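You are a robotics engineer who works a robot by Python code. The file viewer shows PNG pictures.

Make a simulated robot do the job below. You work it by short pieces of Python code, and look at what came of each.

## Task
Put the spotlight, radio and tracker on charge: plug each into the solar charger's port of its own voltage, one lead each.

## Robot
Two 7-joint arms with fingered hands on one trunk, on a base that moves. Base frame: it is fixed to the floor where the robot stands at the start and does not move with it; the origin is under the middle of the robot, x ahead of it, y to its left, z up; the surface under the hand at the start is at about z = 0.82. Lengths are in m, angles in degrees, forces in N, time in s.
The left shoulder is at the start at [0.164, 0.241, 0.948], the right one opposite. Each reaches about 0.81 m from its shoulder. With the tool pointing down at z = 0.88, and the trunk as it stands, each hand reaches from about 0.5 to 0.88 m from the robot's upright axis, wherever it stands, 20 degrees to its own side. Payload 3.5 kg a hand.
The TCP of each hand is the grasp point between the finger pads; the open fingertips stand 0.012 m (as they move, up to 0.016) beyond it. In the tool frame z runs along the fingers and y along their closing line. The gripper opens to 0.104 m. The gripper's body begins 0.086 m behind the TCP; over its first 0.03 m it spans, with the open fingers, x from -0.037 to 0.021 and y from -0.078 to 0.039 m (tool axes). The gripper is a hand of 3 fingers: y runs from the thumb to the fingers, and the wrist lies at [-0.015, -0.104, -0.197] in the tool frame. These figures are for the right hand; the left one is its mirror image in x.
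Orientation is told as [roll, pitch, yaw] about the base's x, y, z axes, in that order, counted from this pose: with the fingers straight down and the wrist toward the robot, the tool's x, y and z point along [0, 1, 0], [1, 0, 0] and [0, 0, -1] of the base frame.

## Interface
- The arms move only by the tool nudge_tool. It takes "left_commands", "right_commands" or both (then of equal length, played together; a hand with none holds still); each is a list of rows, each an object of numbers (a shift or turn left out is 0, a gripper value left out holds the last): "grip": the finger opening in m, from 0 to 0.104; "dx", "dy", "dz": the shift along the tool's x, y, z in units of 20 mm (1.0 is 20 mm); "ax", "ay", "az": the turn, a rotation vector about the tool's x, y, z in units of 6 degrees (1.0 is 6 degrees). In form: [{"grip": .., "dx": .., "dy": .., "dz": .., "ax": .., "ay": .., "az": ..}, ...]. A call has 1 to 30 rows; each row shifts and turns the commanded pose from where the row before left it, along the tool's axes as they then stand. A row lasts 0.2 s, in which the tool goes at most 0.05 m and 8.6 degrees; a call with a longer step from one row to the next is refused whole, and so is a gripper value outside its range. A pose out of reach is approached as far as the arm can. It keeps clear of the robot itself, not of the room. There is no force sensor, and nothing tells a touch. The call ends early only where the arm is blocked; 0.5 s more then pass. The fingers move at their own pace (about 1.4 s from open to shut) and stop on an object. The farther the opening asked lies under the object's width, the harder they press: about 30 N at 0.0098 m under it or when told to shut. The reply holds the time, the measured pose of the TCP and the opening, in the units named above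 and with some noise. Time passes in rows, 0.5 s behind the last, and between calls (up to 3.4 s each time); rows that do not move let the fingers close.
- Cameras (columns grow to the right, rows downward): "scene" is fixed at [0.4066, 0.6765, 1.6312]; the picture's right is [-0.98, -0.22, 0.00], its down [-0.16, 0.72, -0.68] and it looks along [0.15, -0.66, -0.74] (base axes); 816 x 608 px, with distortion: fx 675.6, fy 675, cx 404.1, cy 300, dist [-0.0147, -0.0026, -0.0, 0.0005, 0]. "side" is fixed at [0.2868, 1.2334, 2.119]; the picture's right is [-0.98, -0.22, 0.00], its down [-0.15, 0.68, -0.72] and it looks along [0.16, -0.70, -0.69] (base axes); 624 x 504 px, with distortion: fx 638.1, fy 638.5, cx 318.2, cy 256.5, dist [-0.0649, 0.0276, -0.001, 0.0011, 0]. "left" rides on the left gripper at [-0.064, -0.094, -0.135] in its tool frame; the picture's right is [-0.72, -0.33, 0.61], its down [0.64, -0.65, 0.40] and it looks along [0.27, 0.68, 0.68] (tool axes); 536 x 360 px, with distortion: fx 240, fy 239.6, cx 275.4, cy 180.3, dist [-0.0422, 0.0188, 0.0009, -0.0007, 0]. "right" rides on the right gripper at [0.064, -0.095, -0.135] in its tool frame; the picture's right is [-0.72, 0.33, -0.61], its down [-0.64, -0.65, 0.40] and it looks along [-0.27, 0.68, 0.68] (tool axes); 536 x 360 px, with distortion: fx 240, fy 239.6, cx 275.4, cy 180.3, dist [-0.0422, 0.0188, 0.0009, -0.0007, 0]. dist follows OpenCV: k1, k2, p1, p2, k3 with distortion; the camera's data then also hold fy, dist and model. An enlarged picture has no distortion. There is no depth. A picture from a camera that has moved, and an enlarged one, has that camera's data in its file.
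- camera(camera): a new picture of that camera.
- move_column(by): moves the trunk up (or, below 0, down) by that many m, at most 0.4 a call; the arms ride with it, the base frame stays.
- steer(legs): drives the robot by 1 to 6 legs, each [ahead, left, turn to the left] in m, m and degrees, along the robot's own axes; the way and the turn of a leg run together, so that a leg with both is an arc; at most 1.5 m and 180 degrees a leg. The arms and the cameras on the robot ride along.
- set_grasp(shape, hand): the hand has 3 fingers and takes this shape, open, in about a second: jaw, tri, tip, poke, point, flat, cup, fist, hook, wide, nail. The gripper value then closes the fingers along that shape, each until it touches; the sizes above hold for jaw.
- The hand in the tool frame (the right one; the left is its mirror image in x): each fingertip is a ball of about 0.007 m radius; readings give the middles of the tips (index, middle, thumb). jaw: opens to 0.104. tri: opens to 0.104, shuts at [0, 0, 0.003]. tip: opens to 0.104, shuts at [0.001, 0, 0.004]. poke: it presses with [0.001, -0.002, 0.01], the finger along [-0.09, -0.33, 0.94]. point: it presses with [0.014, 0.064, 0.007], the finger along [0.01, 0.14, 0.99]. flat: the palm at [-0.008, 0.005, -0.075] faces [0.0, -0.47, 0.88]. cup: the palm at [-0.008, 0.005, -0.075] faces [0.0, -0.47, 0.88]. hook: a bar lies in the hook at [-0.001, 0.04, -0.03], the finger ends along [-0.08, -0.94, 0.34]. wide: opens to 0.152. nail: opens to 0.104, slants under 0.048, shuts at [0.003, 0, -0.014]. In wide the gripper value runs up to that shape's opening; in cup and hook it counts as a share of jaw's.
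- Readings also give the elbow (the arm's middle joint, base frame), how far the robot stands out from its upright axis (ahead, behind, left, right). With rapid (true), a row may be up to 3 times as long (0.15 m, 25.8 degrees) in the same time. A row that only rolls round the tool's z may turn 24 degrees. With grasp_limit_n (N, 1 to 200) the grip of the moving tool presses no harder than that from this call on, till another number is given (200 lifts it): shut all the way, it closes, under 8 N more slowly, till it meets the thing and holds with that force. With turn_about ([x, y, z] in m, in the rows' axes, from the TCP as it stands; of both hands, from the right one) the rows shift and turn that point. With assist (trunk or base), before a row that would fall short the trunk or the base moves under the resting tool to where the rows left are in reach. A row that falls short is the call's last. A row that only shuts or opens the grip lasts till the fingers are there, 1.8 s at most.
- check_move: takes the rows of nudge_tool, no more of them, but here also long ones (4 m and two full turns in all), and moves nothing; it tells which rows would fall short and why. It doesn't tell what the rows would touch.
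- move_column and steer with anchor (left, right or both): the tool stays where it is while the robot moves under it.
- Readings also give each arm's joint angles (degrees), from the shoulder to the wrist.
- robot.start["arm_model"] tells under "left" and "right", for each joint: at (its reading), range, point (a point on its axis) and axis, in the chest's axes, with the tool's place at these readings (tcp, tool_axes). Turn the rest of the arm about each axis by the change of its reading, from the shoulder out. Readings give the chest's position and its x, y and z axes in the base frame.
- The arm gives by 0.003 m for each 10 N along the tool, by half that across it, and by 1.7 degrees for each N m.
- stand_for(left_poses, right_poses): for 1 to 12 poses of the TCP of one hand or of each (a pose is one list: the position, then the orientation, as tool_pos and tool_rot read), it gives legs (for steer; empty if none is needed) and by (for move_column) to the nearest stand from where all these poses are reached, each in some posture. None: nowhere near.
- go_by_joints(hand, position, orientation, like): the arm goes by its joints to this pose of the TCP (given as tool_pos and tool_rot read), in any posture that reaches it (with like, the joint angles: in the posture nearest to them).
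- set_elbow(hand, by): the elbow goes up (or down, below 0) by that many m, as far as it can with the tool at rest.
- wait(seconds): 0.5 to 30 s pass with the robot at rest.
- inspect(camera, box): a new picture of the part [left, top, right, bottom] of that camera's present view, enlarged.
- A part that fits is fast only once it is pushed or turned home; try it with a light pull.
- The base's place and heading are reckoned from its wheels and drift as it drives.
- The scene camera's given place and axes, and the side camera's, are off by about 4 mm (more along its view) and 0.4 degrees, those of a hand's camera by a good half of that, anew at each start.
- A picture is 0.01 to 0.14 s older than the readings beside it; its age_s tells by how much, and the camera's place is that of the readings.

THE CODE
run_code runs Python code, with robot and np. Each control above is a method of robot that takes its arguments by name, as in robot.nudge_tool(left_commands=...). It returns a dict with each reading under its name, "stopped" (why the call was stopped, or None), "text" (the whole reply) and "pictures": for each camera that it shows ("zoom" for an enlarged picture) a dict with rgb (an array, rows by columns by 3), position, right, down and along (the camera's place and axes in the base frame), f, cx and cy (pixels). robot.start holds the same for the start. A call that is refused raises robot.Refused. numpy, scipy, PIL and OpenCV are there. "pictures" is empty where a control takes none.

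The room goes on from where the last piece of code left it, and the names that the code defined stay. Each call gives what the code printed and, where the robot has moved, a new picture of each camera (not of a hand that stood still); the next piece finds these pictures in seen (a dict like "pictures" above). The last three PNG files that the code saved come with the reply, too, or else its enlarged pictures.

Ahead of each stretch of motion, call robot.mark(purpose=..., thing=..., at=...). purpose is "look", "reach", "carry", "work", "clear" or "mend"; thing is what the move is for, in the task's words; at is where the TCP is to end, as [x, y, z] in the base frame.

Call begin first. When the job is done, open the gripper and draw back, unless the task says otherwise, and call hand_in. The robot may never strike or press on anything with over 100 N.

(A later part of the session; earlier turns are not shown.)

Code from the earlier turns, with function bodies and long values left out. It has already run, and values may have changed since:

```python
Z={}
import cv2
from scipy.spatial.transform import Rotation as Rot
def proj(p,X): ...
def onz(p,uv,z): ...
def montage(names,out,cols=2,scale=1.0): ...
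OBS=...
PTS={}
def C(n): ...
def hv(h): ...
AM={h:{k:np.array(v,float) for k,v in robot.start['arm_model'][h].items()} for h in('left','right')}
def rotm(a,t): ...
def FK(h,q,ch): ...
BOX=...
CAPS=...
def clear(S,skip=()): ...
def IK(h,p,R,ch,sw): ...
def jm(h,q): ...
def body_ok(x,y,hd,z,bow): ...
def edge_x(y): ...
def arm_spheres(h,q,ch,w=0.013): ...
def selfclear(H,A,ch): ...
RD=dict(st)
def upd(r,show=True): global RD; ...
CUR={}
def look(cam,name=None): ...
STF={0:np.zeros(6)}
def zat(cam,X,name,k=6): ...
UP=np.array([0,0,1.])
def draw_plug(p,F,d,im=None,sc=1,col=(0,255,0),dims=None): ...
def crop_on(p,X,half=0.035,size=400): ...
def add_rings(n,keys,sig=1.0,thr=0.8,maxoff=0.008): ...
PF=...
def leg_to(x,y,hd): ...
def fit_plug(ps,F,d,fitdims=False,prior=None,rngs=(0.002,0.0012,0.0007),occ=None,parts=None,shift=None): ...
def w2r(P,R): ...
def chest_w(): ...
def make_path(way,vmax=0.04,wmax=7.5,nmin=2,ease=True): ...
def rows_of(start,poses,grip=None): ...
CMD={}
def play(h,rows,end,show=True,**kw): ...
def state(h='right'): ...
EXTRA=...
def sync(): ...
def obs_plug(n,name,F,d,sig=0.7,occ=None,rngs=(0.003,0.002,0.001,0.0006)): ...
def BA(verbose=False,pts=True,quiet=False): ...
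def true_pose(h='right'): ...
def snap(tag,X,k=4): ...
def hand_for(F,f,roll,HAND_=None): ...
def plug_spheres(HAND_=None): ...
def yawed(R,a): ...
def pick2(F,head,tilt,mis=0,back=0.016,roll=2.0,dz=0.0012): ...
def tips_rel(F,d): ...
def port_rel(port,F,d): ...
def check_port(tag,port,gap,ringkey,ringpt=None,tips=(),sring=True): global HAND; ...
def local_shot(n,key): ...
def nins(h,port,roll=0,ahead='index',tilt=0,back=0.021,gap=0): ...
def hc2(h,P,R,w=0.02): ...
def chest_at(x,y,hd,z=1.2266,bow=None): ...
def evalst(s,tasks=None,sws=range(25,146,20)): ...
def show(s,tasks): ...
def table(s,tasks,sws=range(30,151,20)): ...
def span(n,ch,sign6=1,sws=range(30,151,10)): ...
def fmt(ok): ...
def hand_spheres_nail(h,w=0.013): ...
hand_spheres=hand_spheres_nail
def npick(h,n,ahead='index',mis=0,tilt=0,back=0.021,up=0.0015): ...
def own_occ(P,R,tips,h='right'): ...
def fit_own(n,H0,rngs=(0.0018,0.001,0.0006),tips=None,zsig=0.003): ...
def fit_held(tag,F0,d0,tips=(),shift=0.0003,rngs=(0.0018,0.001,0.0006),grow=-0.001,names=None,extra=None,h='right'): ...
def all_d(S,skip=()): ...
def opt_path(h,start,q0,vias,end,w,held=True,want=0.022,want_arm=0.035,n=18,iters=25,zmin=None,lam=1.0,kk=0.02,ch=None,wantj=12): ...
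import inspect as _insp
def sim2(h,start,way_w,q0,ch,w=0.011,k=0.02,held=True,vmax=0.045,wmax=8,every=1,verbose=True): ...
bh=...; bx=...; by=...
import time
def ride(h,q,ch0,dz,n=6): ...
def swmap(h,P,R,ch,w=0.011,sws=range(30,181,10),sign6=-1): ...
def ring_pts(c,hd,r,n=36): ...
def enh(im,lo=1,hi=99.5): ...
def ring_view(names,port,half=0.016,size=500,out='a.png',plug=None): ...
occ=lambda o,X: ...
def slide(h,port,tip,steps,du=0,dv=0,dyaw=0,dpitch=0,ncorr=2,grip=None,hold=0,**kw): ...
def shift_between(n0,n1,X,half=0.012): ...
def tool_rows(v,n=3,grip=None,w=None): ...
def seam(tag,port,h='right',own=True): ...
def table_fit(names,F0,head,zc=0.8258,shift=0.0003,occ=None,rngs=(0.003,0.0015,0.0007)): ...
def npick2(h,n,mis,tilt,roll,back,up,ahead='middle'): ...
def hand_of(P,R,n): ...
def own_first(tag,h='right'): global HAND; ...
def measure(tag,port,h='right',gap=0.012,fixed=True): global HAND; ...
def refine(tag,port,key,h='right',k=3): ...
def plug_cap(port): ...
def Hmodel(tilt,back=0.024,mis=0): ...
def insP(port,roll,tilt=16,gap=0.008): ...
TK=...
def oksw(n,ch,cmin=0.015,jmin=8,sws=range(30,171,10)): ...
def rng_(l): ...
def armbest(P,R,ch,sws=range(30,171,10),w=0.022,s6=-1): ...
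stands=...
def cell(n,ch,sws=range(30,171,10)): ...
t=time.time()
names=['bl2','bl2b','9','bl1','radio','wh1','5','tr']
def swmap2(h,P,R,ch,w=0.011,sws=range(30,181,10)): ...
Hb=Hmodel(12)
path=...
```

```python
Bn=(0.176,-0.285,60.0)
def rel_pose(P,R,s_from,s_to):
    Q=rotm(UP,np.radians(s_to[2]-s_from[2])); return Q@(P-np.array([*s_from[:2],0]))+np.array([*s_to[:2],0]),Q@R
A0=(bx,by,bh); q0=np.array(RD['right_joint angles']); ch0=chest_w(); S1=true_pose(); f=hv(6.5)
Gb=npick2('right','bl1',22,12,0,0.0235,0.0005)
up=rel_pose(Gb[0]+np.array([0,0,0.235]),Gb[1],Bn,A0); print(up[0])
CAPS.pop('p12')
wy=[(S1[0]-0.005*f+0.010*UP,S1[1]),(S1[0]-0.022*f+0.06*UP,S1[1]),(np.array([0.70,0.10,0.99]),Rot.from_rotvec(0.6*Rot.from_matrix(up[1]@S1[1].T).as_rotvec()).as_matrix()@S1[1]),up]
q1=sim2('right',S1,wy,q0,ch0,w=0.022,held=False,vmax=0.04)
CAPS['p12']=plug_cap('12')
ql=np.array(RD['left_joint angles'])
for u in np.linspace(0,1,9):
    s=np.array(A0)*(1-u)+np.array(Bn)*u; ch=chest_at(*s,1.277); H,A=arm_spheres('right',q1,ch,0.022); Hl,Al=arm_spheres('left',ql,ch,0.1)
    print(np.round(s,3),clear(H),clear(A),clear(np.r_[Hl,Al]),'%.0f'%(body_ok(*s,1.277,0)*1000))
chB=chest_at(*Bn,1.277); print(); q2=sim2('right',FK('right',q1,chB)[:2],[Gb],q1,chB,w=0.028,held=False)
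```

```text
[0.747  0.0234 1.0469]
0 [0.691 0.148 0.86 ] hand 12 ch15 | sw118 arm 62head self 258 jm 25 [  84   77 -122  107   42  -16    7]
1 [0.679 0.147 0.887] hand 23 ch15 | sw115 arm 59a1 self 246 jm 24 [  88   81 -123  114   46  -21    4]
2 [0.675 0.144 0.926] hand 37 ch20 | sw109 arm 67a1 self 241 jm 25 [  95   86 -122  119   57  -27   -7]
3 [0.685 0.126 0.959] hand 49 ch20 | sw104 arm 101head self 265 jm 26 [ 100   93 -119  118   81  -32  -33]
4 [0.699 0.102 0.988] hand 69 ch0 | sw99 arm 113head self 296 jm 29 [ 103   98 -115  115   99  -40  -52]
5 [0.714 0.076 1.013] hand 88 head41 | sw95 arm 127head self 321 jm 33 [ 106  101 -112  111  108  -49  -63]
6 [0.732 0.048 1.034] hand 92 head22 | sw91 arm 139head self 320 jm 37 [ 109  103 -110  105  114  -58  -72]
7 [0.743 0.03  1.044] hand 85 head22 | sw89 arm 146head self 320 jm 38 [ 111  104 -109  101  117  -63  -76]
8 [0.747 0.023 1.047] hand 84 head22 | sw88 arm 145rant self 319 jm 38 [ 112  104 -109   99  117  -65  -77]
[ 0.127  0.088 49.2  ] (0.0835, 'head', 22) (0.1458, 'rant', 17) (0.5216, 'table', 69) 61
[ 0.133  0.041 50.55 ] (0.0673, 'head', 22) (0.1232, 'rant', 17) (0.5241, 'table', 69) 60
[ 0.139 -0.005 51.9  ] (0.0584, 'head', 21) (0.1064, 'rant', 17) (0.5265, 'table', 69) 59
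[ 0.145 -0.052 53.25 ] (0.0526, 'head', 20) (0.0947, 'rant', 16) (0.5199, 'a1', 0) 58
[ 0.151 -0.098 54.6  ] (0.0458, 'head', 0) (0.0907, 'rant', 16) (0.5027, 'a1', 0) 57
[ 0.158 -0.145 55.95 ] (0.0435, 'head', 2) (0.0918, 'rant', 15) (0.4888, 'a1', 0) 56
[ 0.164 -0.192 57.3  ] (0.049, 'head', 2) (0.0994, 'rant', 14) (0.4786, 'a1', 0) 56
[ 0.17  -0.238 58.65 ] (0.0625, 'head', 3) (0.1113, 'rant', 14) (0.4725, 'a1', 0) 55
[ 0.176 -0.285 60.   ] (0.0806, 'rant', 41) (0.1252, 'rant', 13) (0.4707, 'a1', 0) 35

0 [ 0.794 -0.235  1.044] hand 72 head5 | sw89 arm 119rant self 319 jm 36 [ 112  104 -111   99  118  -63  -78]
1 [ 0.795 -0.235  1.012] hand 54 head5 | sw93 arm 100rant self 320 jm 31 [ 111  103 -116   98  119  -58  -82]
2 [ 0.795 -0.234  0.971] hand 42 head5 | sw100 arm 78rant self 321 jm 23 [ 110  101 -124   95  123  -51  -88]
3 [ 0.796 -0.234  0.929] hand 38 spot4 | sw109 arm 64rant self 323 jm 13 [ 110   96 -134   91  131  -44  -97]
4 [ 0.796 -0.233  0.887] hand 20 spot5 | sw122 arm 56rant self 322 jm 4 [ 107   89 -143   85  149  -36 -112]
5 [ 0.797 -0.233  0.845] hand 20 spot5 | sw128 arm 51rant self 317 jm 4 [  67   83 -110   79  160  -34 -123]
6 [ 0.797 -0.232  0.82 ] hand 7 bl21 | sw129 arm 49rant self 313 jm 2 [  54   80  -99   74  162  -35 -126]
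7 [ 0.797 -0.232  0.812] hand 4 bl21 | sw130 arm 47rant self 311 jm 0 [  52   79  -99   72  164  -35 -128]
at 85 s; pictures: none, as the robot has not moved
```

```python
def swmap3(P,R,ch,w=0.015,sws=range(40,171,10),h='right'):
    s=['','']
    for sw in sws:
        Q=IK(h,np.array(P),R,ch,sw)
        for k,sg in enumerate((-1,1)):
            c=[q for q in Q if q[5]*sg>0]; b=max(c,key=lambda q:jm(h,q)) if c else None
            if b is None or jm(h,b)<0: s[k]+='       --  '; continue
            H,A=arm_spheres(h,b,ch,w); s[k]+=' %3.0f/%-2.0f/%-3.0f'%(min(clear(A)[0],selfclear(H,A,ch))*1000,jm(h,b),abs(b[5]))
    return s
CAPS.pop('bl2')
def table(items,sws=range(40,171,10)):
    print(' '*14,''.join('%11d'%s for s in sws))
    for n,(P,R),st in items:
        s=swmap3(P,R,chest_at(*st),sws=sws); print(n.ljust(12),'-',s[0]); print(hc2('right',P,R,0.015).ljust(12),'+',s[1])
table([('bl1 top',(Gb[0]+0.235*UP,Gb[1]),(*Bn,1.277)),('bl1',Gb,(*Bn,1.277)),('radio r0',insP('radio',0,12),(*Bn,1.447)),('radio r20',insP('radio',20,12),(*Bn,1.447)),
       ('bl2',TK['bl2'][0],(*Bn,1.227)),('bl2 up',(TK['bl2'][0][0]+0.13*UP,TK['bl2'][0][1]),(*Bn,1.227)),('9',TK['9'][0],(*Bn,1.227)),('wh1',TK['wh1'][0],(*Bn,1.227)),('5',TK['5'][0],(*Bn,1.227)),('wh2',TK['wh2'][0],(*Bn,1.227)),('tr',TK['tr'][0],(*Bn,1.227))])
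```

```text
40         50         60         70         80         90        100        110        120        130        140        150        160        170
bl1 top      -   56/13/102  74/21/94   91/29/86  104/37/78  116/21/71  123/40/64  129/37/57  132/27/52  134/15/47  130/2 /44        --         --   122/9 /45  121/10/49 
77head5      +   56/13/102  74/21/94   91/29/86  104/37/78  116/21/71  123/40/64  129/45/57  132/43/52  134/38/47  130/33/44  126/27/42  123/21/43  122/16/45  121/10/49 
bl1          -   12/34/81   20/40/75   27/46/69   34/52/63   39/58/57   43/52/51   46/42/46   48/30/41   48/16/37   47/0 /35        --         --         --         --  
18radio41    +   12/34/81   20/40/75   27/46/69   34/52/63   39/58/57   43/60/51   46/63/46   48/70/41   48/69/37   47/49/35   44/17/34        --         --         --  
radio r0     -    5/16/68   26/20/62   49/25/55   76/26/48   90/22/41   89/20/34   88/18/26   88/17/19   89/16/12   96/7 /7    86/16/8    86/25/14   86/34/21   88/45/29 
12radio15    +    5/16/68   26/20/62   49/25/55   76/26/48   90/22/41   89/20/34   88/18/26   88/17/19   89/16/12   96/17/7    86/20/8    86/25/14   86/34/21   88/48/29 
radio r20    -   18/19/60   48/26/55   80/27/51   99/24/46  100/22/41  100/21/37  101/21/33  103/22/29  105/25/26  106/30/25  104/39/25  104/43/27  102/43/29  101/27/33 
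12radio28    +   18/17/60   48/19/55   80/20/51   99/20/46  100/19/41  100/17/37  101/14/33  103/8 /29        --         --         --   104/0 /27  102/8 /29  101/14/33 
bl2          -  -11/31/84    0/38/77    8/45/70   15/52/63   21/55/56   26/53/49   30/48/42   32/36/36   34/21/31        --         --    30/6 /28   30/8 /32   32/3 /37 
12spot9      +  -11/31/84    0/38/77    8/45/70   15/52/63   21/55/56   26/53/49   30/55/42   32/57/36   34/57/31        --    31/7 /27   30/9 /28   30/8 /32   32/6 /37 
bl2 up       -    3/19/96   14/27/88   21/35/80   28/43/72   36/36/64   43/20/56   49/36/49   54/34/43   59/21/37   63/5 /33        --         --    59/17/36   59/13/41 
25head7      +    3/19/96   14/27/88   21/35/80   28/43/72   36/36/64   43/20/56   49/36/49   54/44/43   59/44/37   63/38/33   66/32/32   61/26/33   59/19/36   59/13/41 
9            -        --   -65/1 /114 -55/4 /111 -38/7 /108 -20/12/103  -3/16/99   14/21/94   31/26/89   43/23/84   43/13/79   44/3 /74        --         --         --  
6spot22      +        --   -65/1 /114 -55/4 /111 -38/7 /108 -20/8 /103  -3/6 /99   14/4 /94   31/3 /89   43/2 /84   43/3 /79   44/3 /74        --         --         --  
wh1          -   -8/33/82  -29/39/76  -47/46/69  -60/51/62  -56/52/55  -33/50/48  -13/39/42    5/29/36   20/17/32        --         --         --         --         --  
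14a343       +   -8/33/82  -29/39/76  -47/46/69  -60/51/62  -56/52/55  -33/50/48  -13/39/42    5/29/36   20/19/32   27/9 /29   19/1 /28        --         --         --  
5            -  -72/14/101 -57/18/97  -38/21/94  -19/26/89    1/31/84   18/36/79   35/42/73   50/33/67   63/22/61   64/11/54   63/1 /48        --         --         --  
14ch15       +  -72/10/101 -57/12/97  -38/7 /94  -19/3 /89        --         --         --         --         --         --         --         --         --         --  
wh2          -    5/36/79  -17/43/72  -36/48/65  -51/50/57  -50/50/50  -37/47/43  -13/37/36    8/27/30   28/17/24        --         --         --         --         --  
41tr38       +    5/36/79  -17/43/72  -36/48/65  -51/50/57  -50/50/50  -37/47/43  -13/37/36    8/27/30   28/17/24   45/9 /21   52/1 /21        --         --         --  
tr           -   27/29/75    4/33/74  -15/35/72  -28/36/69  -18/36/66    6/35/63   34/33/59   64/28/54   87/20/50   88/12/45   88/5 /40        --         --         --  
14tr15       +        --         --   -15/3 /72  -28/7 /69  -18/12/66    6/16/63   34/20/59   64/23/54   87/20/50   89/12/45   88/5 /40        --         --         --
at 85 s; pictures: none, as the robot has not moved
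```

```python
st_=w2r(*true_pose()); poses=make_path([st_]+[w2r(*w) for w in wy],0.04,7.5); rows=[{'grip':0.028}]+rows_of(st_,poses)
r=robot.check_move(right_commands=rows); print(r['text'])
robot.mark(purpose="clear",thing="red lead's plug in the 12 V port",at=[float(x) for x in poses[-1][0]])
play('right',rows,poses[-1]); look('right','rV1'); state()
F,d=seam('V1','12',own=False)
tgt=w2r(np.array([Bn[0],Bn[1],0.9]),np.eye(3))[0]; hdr=Bn[2]-np.degrees(STF[1][5]); leg=leg_to(tgt[0],tgt[1],hdr); print(tgt,hdr,leg)
```

```text
every row is in reach
right fingertips at the last pose, as now bent (base frame): [[0.737, 0.017, 1.06], [0.745, 0.006, 1.103], [0.746, -0.004, 1.061]]
rows 10 t 87.7 stopped None | err mm [-1.1 -1.1 -0.3] deg [ 0.41 -0.28 -0.03] | w 0.0279 tips [[0.0017, 0.021, -0.013], [-0.0093, -0.0036, -0.0466], [0.0023, -0.022, -0.0144]]
q [104.0, 104.5, -102.5, 99.6, 119.5, -63.6, -78.2] swivel 91 chest [0.1508, 0.1103, 1.2722] base [0.1274, 0.0889, 48.1]
clear hand (0.0798, 'head', 22) arm (0.1464, 'rant', 17)
F [0.7114 0.1517 0.8634] sd [0.78 1.35 1.72] head 9.8 pitch 4.1 sd [0.7 0.8] n [58, 62]  [-0.2  0.   0.1 -0. ]
in hand: F [ 27.1 133.5 180.6] d [-0.9736 -0.1806  0.1395] tilt 8.2 mis 10.4
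  tip along 18.0 off [  -7.8 -109.2 -196.1]
  tip along 25.0 off [  -0.4 -151.  -198.5]
tip: gap -8.9 left 2.2 up 2.8 | front: gap 0.4 left 1.7 up 2.1 | yaw 3.3 pitch 4.1
[ 0.1712 -0.287   0.9002] 59.0315005346963 [-0.27678249425514884, -0.2588891471722411, 10.931500534696298]
at 88 s; pictures: scene, right, side, fit.png
```

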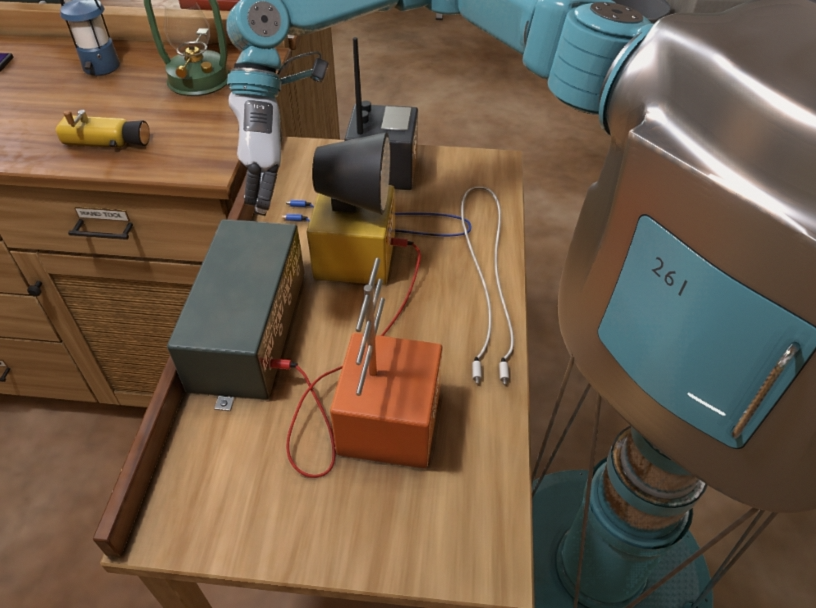

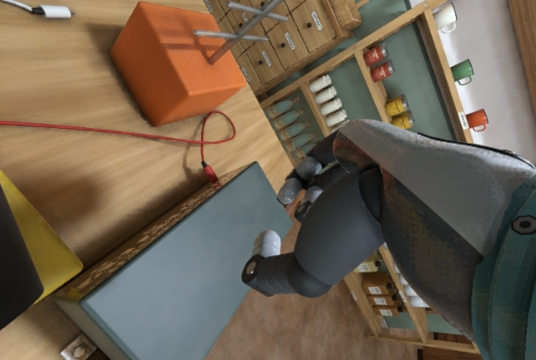

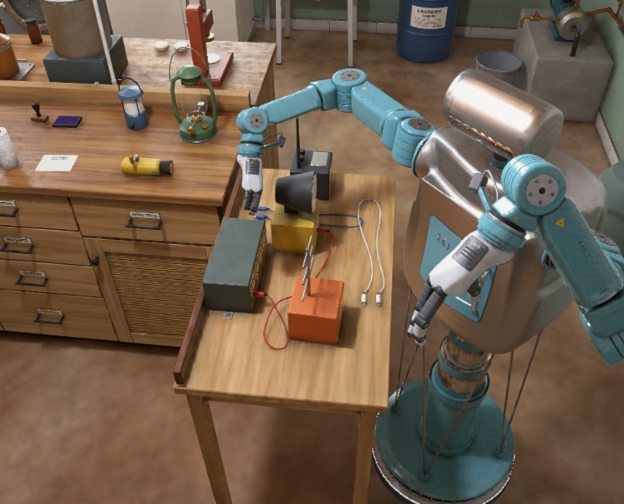

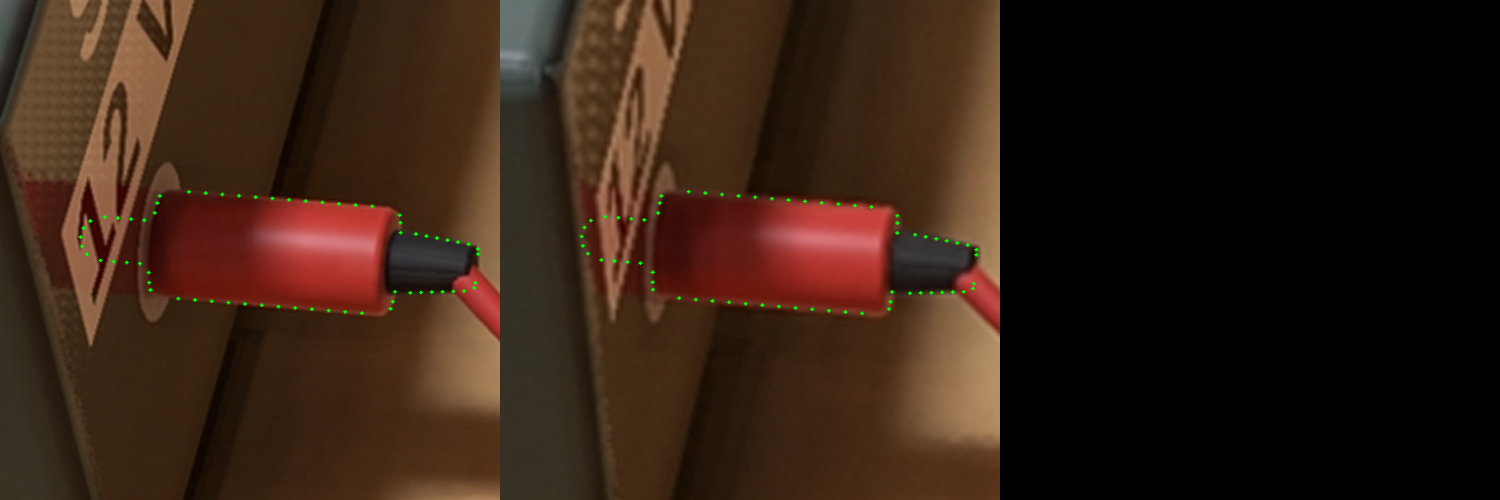

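```python
Xb=np.array([0.795,-0.215,0.826]); zat('scene',Xb,'sB0',6); zat('side',Xb,'dB0',6)
ims=[]
for n in('bl1','bl2'):
    pr=lambda F,d: np.r_[(F[2]-0.8258)/0.0003,d[2]/0.005]
    F,d,_,qs=fit_plug([C('sB0'),C('dB0')],np.array(PF[n][0]),hv(PF[n][1]),prior=pr,rngs=(0.003,0.0015,0.0007),shift=0.0003)
    PF[n]=(F,float(np.degrees(np.arctan2(d[1],d[0])))); ims+=[draw_plug(crop_on(q,F-0.012*d,0.04,380),F,d) for q in qs]
montage(ims,'a.png',cols=4)
Xr=np.array([0.68,-0.35,0.96]); zat('scene',Xr,'sRa',3); zat('side',Xr,'dRa',4)
def draw_model(p,keys=('radio','spot'),caps=('rant','knob')):
    im=p['rgb'].copy()
    def ln(a,b,col): u,v=proj(p,np.array(a)),proj(p,np.array(b)); cv2.line(im,(int(u[0]*16),int(u[1]*16)),(int(v[0]*16),int(v[1]*16)),col,1,cv2.LINE_AA,4)
    for k in keys:
        c,hs,yw=BOX[k]; Q=rotm(UP,np.radians(yw)); V=[np.array(c)+Q@(np.array(hs)*[a,b,e]) for a in(-1,1) for b in(-1,1) for e in(-1,1)]
        for i in range(8):
            for j in(1,2,4):
                if not i&j: ln(V[i],V[i|j],(0,255,0))
    for k in caps: ln(CAPS[k][0],CAPS[k][1],(255,0,255))
    return im
montage([draw_model(C('sRa')),draw_model(C('dRa'))],'b.png')
```

```text
F [ 0.8167 -0.2319  0.8257] sd [0.29 0.48 0.31] head 7.9 pitch 0.1 sd [0.4 0.3] n [64, 56]  [-0.1  0.   0.1 -0.1]
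F [ 0.8111 -0.1926  0.8258] sd [0.27 0.45 0.3 ] head 7.9 pitch 0.0 sd [0.3 0.3] n [65, 65]  [-0. -0.  0.  0.]
at 88 s; pictures: a.png, b.png
```

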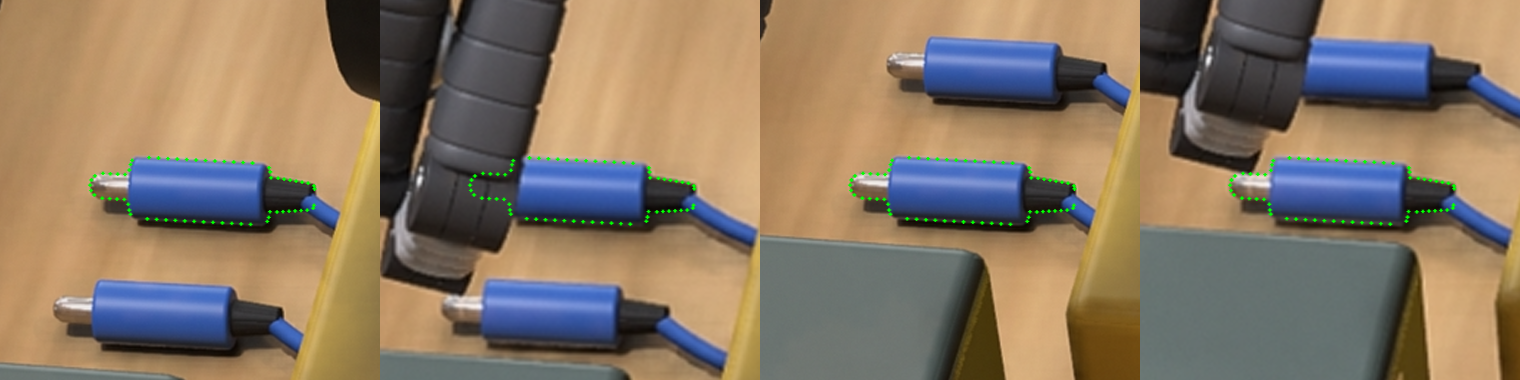

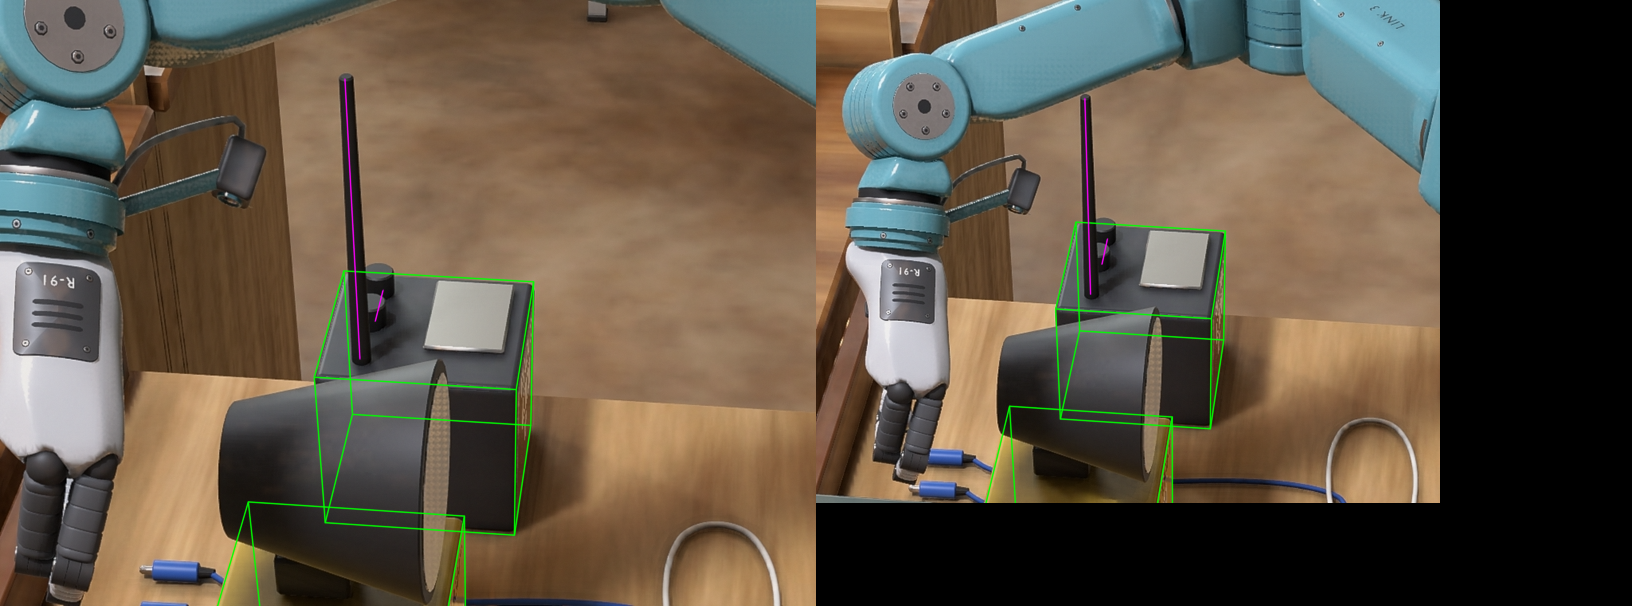

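```python
Gb=npick2('right','bl1',22,12,0,0.0235,0.0005)
robot.mark(purpose="reach",thing="blue lead's plug behind the spotlight",at=[float(x) for x in w2r(*Gb)[0]])
upd(robot.steer(legs=[leg]),False); print(RD['time_s'],RD['stopped'],RD['robot x, y, heading'],RD['right_tool_pos'],RD['right_joint angles'],RD['chest position'])
STAND=2; STF[2]=STF[1].copy(); CMD.clear()
for k in('scene','side','right'): look(k,k+'W1')
zat('right',Xb,'rW1',4); print(true_pose()[0]); state()
im=C('rW1')['rgb'].copy()
for n in('bl1','bl2'): draw_plug(C('rW1'),PF[n][0],hv(PF[n][1]),im=im)
montage([im],'a.png',cols=1,scale=2)
```

```text
90.6 None [0.1767, -0.2928, 58.8] [0.7977, -0.2604, 1.0456] [104.0, 104.5, -102.4, 99.7, 119.2, -63.5, -78.0] [0.1944, -0.2676, 1.2732]
[ 0.8036 -0.2466  1.0451]
clear hand (0.0843, 'head', 5) arm (0.1301, 'rant', 13)
at 91 s; pictures: scene, right, left, side, a.png
```

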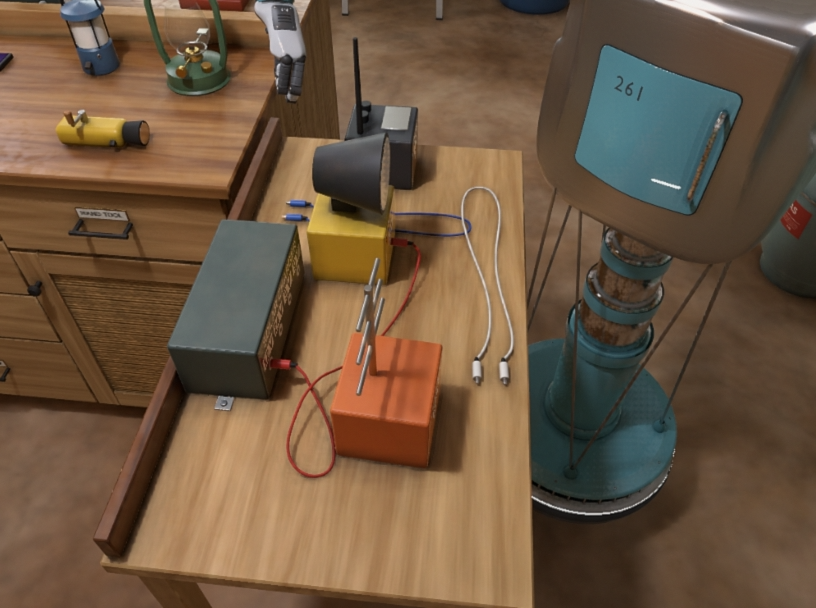

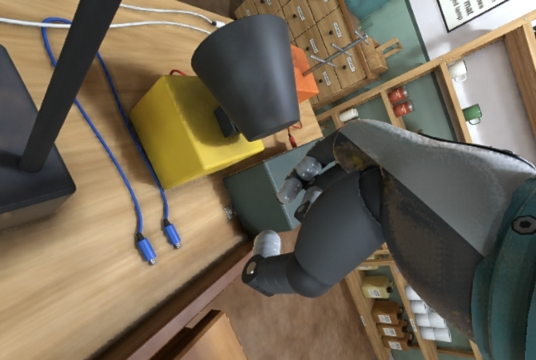

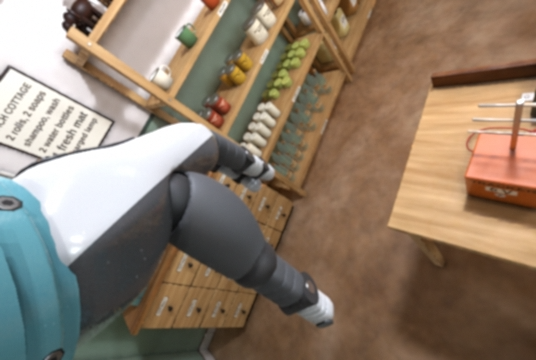

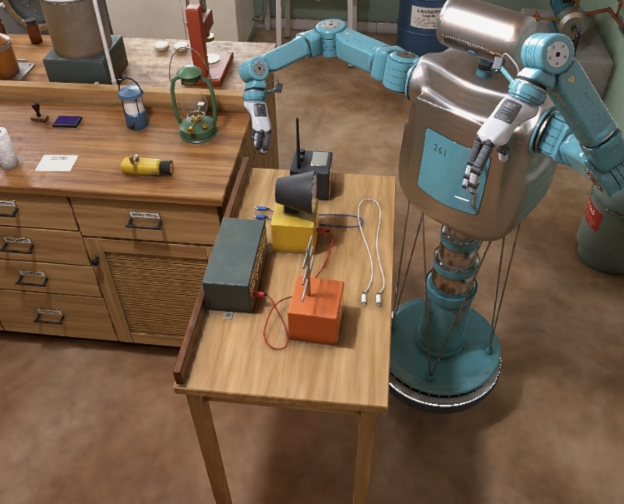

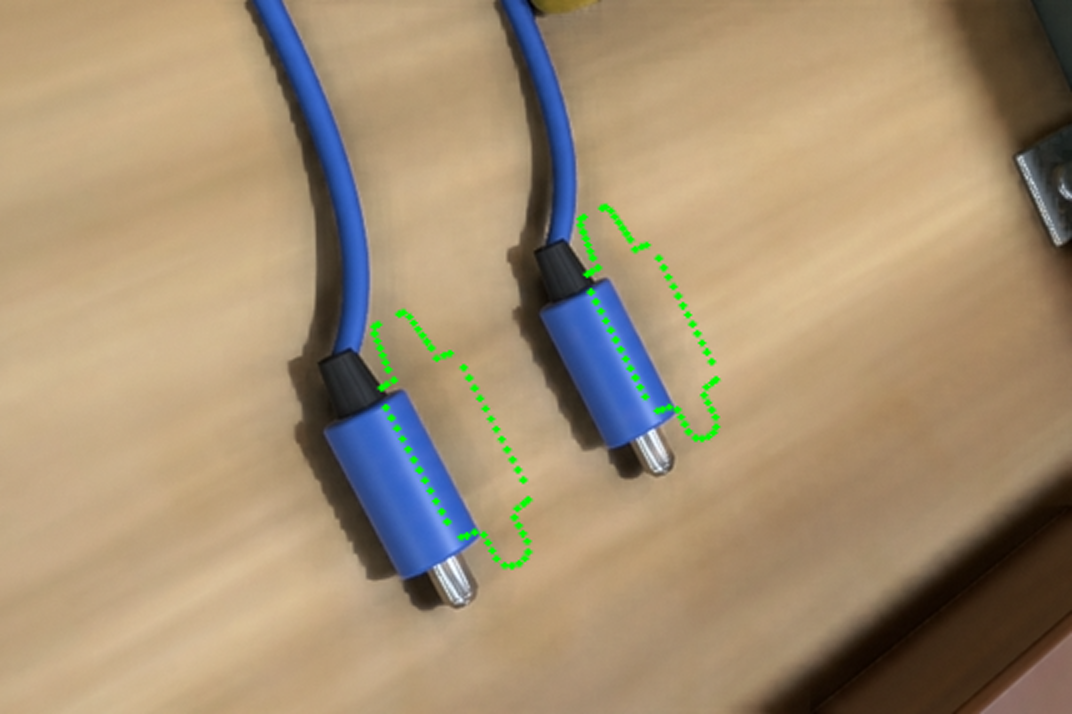

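```python
e=PF['bl1'][0]+0.0088*hv(7.9)-onz(C('rW1'),(229.5,299),0.8258); print(e); STF[2][:2]+=e[:2]
zat('right',np.array([0.41,0.07,0.826]),'rW1w',6); zat('right',np.array([0.553,0.2,1.04]),'rW1a',4)
zat('scene',np.array([0.405,0.07,0.826]),'sWh',6); zat('side',np.array([0.405,0.07,0.826]),'dWh',6)
for n in('wh1','wh2'):
    F,d,_,qs=fit_plug([C('sWh'),C('dWh')],np.array(PF[n][0]),hv(PF[n][1]),prior=lambda F,d: np.r_[(F[2]-0.8258)/0.0003,d[2]/0.005],rngs=(0.003,0.0015,0.0007),shift=0.0003); PF[n]=(F,float(np.degrees(np.arctan2(d[1],d[0]))))
ims=[]
for n,pics in(('bl1',('sB0','rW1')),('bl2',('sB0','dB0','rW1')),('wh1',('sWh','dWh'))):
    for pc in pics: ims.append(obs_plug(pc,n+'c',PF[n][0],hv(PF[n][1])))
montage(ims,'a.png',cols=4,scale=0.8)
im1=draw_plug(C('rW1w'),PF['wh1'][0],hv(PF['wh1'][1])); im2=Z['rW1a']['rgb'].copy()
for k in('mast','antL1','antL2','antL3'):
    uv=proj(C('rW1a'),PTS[k]); print(k,PTS[k],uv); cv2.circle(im2,(int(uv[0]),int(uv[1])),2,(0,255,0),-1)
montage([im1,im2],'b.png',scale=1.4)
if 'left' in CUR: look('left','leftW1'); print(proj(C('leftW1'),PTS['trport']))
```

```text
[-0.0015  0.0107 -0.0001]
F [0.4228 0.0879 0.8259] sd [0.22 0.4  0.3 ] head 100.2 pitch -0.0 sd [0.1 0.2] n [63, 65]  [ 0.1 -0.1 -0.1  0.2]
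F [0.3836 0.0809 0.8259] sd [0.22 0.39 0.3 ] head 100.1 pitch -0.1 sd [0.1 0.2] n [65, 65]  [ 0.1 -0.1 -0.1  0.1]
F [ 0.8167 -0.2319  0.8257] sd [0.01 0.01 0.01] head 8.0 pitch 0.1 sd [0.4 0.3] n [65]  [-0.1 -0. ]
F [ 0.8167 -0.2319  0.8257] sd [0.01 0.01 0.01] head 7.3 pitch 0.1 sd [0.2 0.5] n [64]  [-1.  -0.7]
F [ 0.8111 -0.1926  0.8258] sd [0.01 0.01 0.01] head 8.0 pitch -0.1 sd [0.4 0.3] n [65]  [-0.  -0.1]
F [ 0.8111 -0.1926  0.8258] sd [0.01 0.01 0.01] head 7.9 pitch 0.3 sd [0.4 0.4] n [65]  [0.  0.1]
F [ 0.8111 -0.1926  0.8258] sd [0.01 0.01 0.01] head 7.2 pitch 0.2 sd [0.3 0.6] n [65]  [-1.  -1.2]
F [0.4228 0.0879 0.8259] sd [0.01 0.01 0.01] head 100.2 pitch -0.2 sd [0.1 0.3] n [63]  [ 0.1 -0.1]
F [0.4228 0.0879 0.8259] sd [0.01 0.01 0.01] head 100.3 pitch 0.2 sd [0.1 0.3] n [65]  [-0.1  0.3]
mast [0.5525 0.183  1.0883] [339.9841 116.5587]
antL1 [0.5501 0.2374 1.0792] [348.1502 150.2535]
antL2 [0.5489 0.2478 1.0346] [280.7074 197.1504]
antL3 [0.5481 0.2576 0.9897] [220.6164 239.3248]
[501.3084 196.8641]
at 91 s; pictures: a.png, b.png
```

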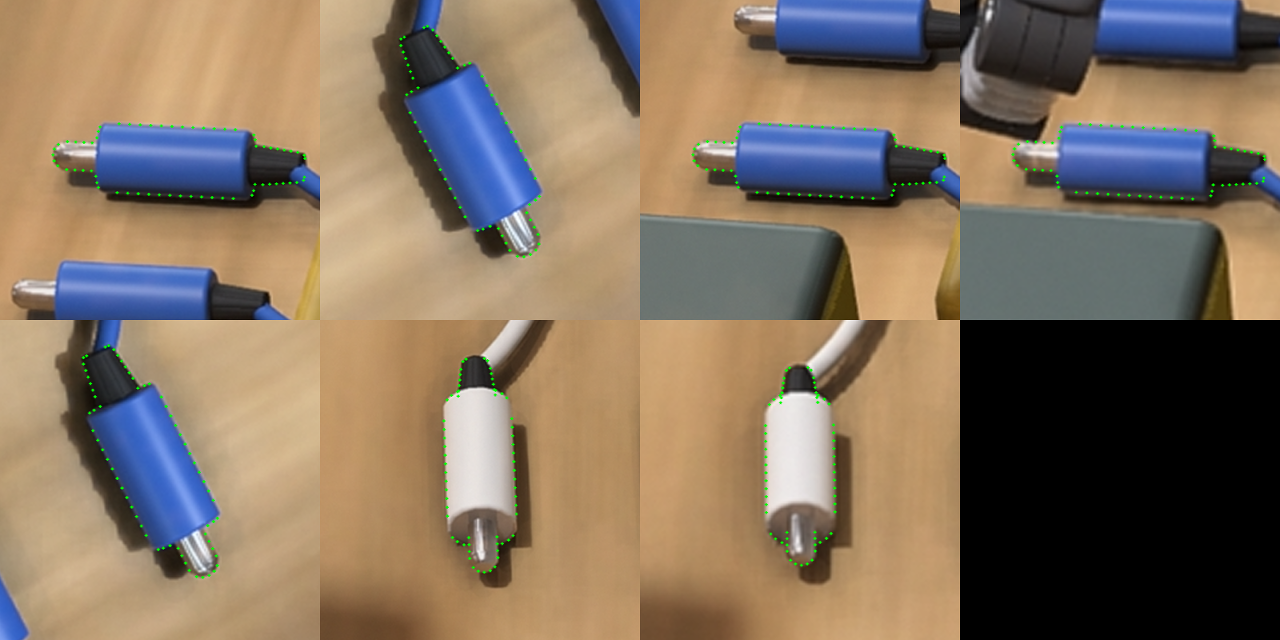

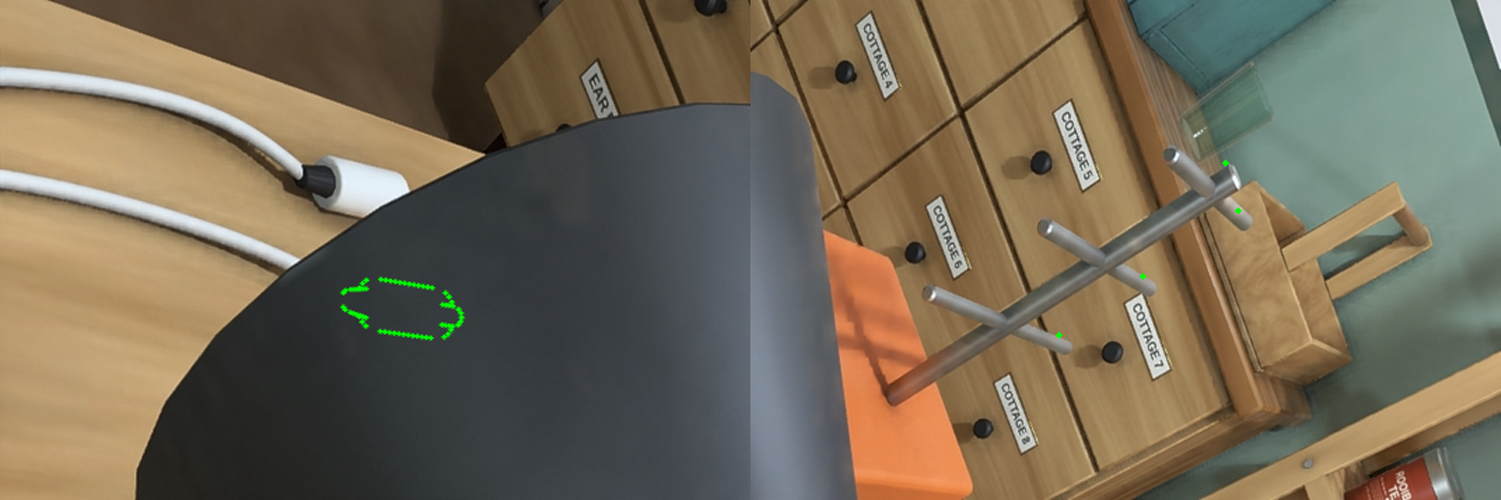

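```python
for k,uv in(('mast',(346.7,127)),('antL1',(354.5,158.4)),('antL2',(286,206.3)),('antL3',(226,247.7))): OBS[k].append(('rW1a',uv,2.0))
zat('left',PTS['trport'],'lW1',6)
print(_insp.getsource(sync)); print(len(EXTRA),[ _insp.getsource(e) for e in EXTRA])
BA(quiet=True)
add_rings('lW1',['trport'],1.5,maxoff=0.012)
montage([ 'lW1'],'a.png',cols=1,scale=1.5)
```

```text
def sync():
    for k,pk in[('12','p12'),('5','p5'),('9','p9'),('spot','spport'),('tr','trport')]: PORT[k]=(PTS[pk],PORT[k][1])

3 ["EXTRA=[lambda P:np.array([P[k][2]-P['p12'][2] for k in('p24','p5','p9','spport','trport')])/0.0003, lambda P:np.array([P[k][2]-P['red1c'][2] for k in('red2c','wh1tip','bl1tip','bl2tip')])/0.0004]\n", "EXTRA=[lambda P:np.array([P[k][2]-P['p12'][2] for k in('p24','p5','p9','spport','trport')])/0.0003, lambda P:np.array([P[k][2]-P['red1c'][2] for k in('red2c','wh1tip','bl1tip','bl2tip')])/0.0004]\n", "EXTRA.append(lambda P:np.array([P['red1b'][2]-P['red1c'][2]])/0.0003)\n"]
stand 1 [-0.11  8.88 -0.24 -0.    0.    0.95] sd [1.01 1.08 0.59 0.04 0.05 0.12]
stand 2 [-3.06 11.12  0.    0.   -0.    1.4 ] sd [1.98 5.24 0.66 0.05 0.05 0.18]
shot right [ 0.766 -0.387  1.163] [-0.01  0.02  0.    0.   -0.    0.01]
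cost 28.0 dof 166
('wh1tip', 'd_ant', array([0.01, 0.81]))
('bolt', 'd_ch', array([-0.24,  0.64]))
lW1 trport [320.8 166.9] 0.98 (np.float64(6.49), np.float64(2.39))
at 91 s; pictures: a.png
```

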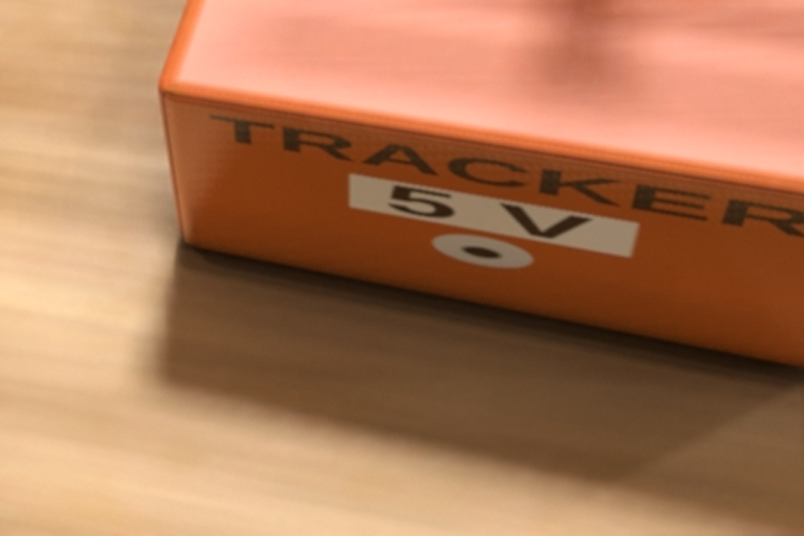

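```python
EXTRA.append(lambda P:np.array([P[k][2]-P['red1c'][2] for k in('bl1c','bl2c','wh1c')])/0.0003)
BA(quiet=True); print({k:np.round(PTS[k],4) for k in('bl1c','bl2c','wh1c','trport','spport','p9','p5','red1c')})
for n in('bl1','bl2'): PF[n]=(PTS[n+'c']+0.01*hv(PF[n][1]),PF[n][1])
ch0=chest_w(); q0=np.array(RD['right_joint angles']); S1=true_pose(); print(ch0[0],np.degrees(np.arctan2(ch0[1][1,0],ch0[1][0,0])),S1[0])
bh=float(np.degrees(np.arctan2(ch0[1][1,0],ch0[1][0,0]))); bow=np.degrees(np.arcsin(-ch0[1][2,0])); bx,by=ch0[0][:2]-0.39*np.sin(np.radians(bow))*hv(bh)[:2]; print(bx,by,bh,bow)
CAPS['bl2']=(list(PF['bl2'][0]-0.004*hv(8)),list(PF['bl2'][0]-0.024*hv(8)),0.0064)
for tilt,mis in((12,22),(14,25),(16,28),(10,18)):
    Gb=npick2('right','bl1',mis,tilt,0,0.0235,0.0005); H=hand_spheres('right',0.028); X=np.c_[H[:,:3]@Gb[1].T+Gb[0],H[:,3]]
    print(tilt,mis,clear(X,('table',)),clear(X[10:],('table',)),clear(X[38:],('table',)))
Gb=npick2('right','bl1',23,13,0,0.0235,0.0005)
for sw in(91,80,70):
    q1=min(IK('right',*S1,ch0,sw),key=lambda q:np.abs(q-q0).sum()); print('sw',sw,'elbow dz',FK('right',q1,ch0)[2][3][2]-FK('right',q0,ch0)[2][3][2]); sim2('right',S1,[Gb],q1,ch0,w=0.028,held=False,every=2)
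```

```text
stand 1 [-0.06  8.76 -0.21  0.    0.    0.96] sd [1.   0.99 0.57 0.04 0.05 0.12]
stand 2 [-4.61 17.23 -0.12 -0.   -0.    1.45] sd [1.04 1.33 0.64 0.05 0.05 0.14]
shot right [ 0.766 -0.387  1.163] [-0.05  0.   -0.08 -0.03 -0.02  0.03]
cost 29.0 dof 171
('wh1tip', 'd_ant', array([-0.07,  0.73]))
('bolt', 'd_ch', array([-0.26,  0.65]))
{'bl1c': array([ 0.8069, -0.2334,  0.8256]), 'bl2c': array([ 0.8014, -0.1942,  0.8256]), 'wh1c': array([0.4247, 0.0778, 0.8257]), 'trport': array([0.4699, 0.1797, 0.8613]), 'spport': array([ 0.6035, -0.1341,  0.8613]), 'p9': array([ 0.7329, -0.035 ,  0.8613]), 'p5': array([0.7259, 0.0267, 0.8613]), 'red1c': array([0.7393, 0.3301, 0.8256])}
[ 0.1966 -0.2605  1.2731] 59.95982886647438 [ 0.8012 -0.2368  1.0452]
0.18092429177030284 -0.28769249928427837 59.95982886647438 4.617384009500062
12 22 (0.0033, 'bl2', 1) (0.0077, 'bl2', 5) (0.0151, 'radio', 3)
14 25 (0.0048, 'bl2', 1) (0.0086, 'bl2', 5) (0.0172, 'radio', 3)
16 28 (0.0063, 'bl2', 1) (0.0097, 'bl2', 5) (0.0202, 'radio', 3)
10 18 (0.0011, 'bl2', 2) (0.0071, 'bl2', 5) (0.0119, 'radio', 3)
sw 91 elbow dz 0.0010633562152941867
0 [ 0.801 -0.237  1.035] hand 70 head5 | sw92 arm 119rant self 320 jm 43 [ 103  104 -104  100  120  -62  -79]
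2 [ 0.8   -0.235  0.965] hand 45 head5 | sw103 arm 80rant self 321 jm 30 [ 102  101 -117   96  124  -50  -89]
4 [ 0.799 -0.233  0.884] hand 22 spot5 | sw120 arm 57rant self 323 jm 13 [ 100   92 -134   88  144  -36 -109]
6 [ 0.798 -0.231  0.82 ] hand 7 bl21 | sw130 arm 51rant self 316 jm 2 [  54   82  -99   79  162  -32 -127]
7 [ 0.798 -0.231  0.812] hand 4 bl21 | sw130 arm 50rant self 314 jm 1 [  51   81  -96   77  163  -32 -129]
sw 80 elbow dz -0.037604086648099555
0 [ 0.801 -0.237  1.035] hand 70 head5 | sw81 arm 111rant self 315 jm 24 [ 131  108 -123  100  111  -69  -75]
2 [ 0.8   -0.235  0.965] hand 45 head5 | sw91 arm 74rant self 316 jm 10 [ 131  106 -137   96  114  -57  -83]
4 [ 0.799 -0.233  0.884] hand 22 spot5 | sw119 arm 57rant self 323 jm 1 [ 113   92 -146   88  143  -36 -108]
6 [ 0.798 -0.231  0.82 ] hand 7 bl21 | sw130 arm 51rant self 316 jm 2 [  54   82  -98   79  162  -32 -127]
7 [ 0.798 -0.231  0.812] hand 4 bl21 | sw130 arm 50rant self 314 jm 0 [  52   81  -98   77  164  -32 -129]
sw 70 elbow dz -0.07166303241047811
0 [ 0.801 -0.237  1.035] hand 70 head5 | sw71 arm 100rant self 308 jm 14 [ 148  112 -133  100  104  -77  -73]
2 [ 0.8   -0.235  0.965] hand 45 head5 | sw77 arm 66rant self 303 jm 3 [ 149  114 -144   96  103  -68  -79]
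4 [ 0.799 -0.233  0.884] hand 22 spot5 | sw119 arm 57rant self 323 jm 2 [ 112   92 -145   88  143  -36 -108]
6 [ 0.798 -0.231  0.82 ] hand 7 bl21 | sw130 arm 51rant self 316 jm 2 [  55   82  -99   79  162  -32 -127]
7 [ 0.798 -0.231  0.812] hand 4 bl21 | sw130 arm 50rant self 314 jm 1 [  51   81  -97   77  163  -32 -129]
at 91 s; pictures: none, as the robot has not moved
```

```python
Gb=npick2('right','bl1',25,15,0,0.0205,0.0005); H=hand_spheres('right',0.028); X=np.c_[H[:,:3]@Gb[1].T+Gb[0],H[:,3]]; print(clear(X,('table',)),clear(X[38:],('table',)))
pre=(Gb[0]+0.022*UP,Gb[1])
sim2('right',S1,[pre],q0,ch0,w=0.028,held=False,every=2)
st_=w2r(*S1); poses=make_path([st_,w2r(*pre)],0.035,7.5); rows=rows_of(st_,poses)+[{'dx':0.0}]
r=robot.check_move(right_commands=rows+rows_of(poses[-1],[w2r(*Gb)])); print(r['text'])
if 'every row' in r['text']:
    robot.mark(purpose="reach",thing="blue lead's plug behind the spotlight",at=[float(x) for x in w2r(*Gb)[0]])
    play('right',rows,poses[-1]); state()
    Fr,hr=PF['bl1']; snap('X1',Fr-0.014*hv(hr),3)
    P,R=true_pose(); F,d,H2=fit_held('X1',Fr,hv(hr),shift=0.001,rngs=(0.0025,0.0012,0.0006),extra=lambda F,d:np.r_[(F[2]-0.8257)/0.0003,d[2]/0.01])
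```

```text
(0.003, 'bl2', 1) (0.018, 'radio', 3)
0 [ 0.801 -0.236  1.034] hand 70 head5 | sw92 arm 118rant self 320 jm 42 [ 104  104 -105   99  119  -62  -79]
2 [ 0.801 -0.234  0.957] hand 45 head5 | sw104 arm 76rant self 322 jm 28 [ 103  101 -119   96  125  -48  -91]
4 [ 0.801 -0.231  0.87 ] hand 22 spot5 | sw125 arm 57rant self 322 jm 9 [ 100   89 -138   86  153  -33 -119]
6 [ 0.801 -0.23   0.834] hand 16 bl20 | sw130 arm 53rant self 318 jm 1 [  64   84 -108   81  163  -32 -130]
every row is in reach
right fingertips at the last pose, as now bent (base frame): [[0.784, -0.238, 0.825], [0.799, -0.258, 0.861], [0.806, -0.275, 0.827]]
rows 10 t 92.8 stopped None | err mm [-1.4 -1.6 -0.8] deg [-0.05  0.08  0.22] | w 0.0279 tips [[0.0017, 0.021, -0.013], [-0.0093, -0.0036, -0.0466], [0.0023, -0.022, -0.0144]]
q [72.0, 83.8, -116.8, 80.6, 165.1, -31.9, -131.1] swivel 131 chest [0.1946, -0.2689, 1.2719] base [0.1767, -0.293, 58.8]
clear hand (0.0159, 'bl2', 0) arm (0.0538, 'rant', 14)
F [ 0.8166 -0.2315  0.8257] sd [0.63 0.75 0.29] head 9.1 pitch -1.4 sd [0.2 0.2] n [33, 34, 34]  [-0.3  0.4  0.1  0.4  0.1  0.4]
in hand: F [-10.  -10.7  11.7] d [-0.8776 -0.4052  0.2563] tilt 16.3 mis 23.9
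  tip along -29.4 off [-14.1  19.8 -17.1]
  tip along -12.9 off [  1.  -16.5 -22.8]
at 93 s; pictures: scene, right, side, fit.png
```

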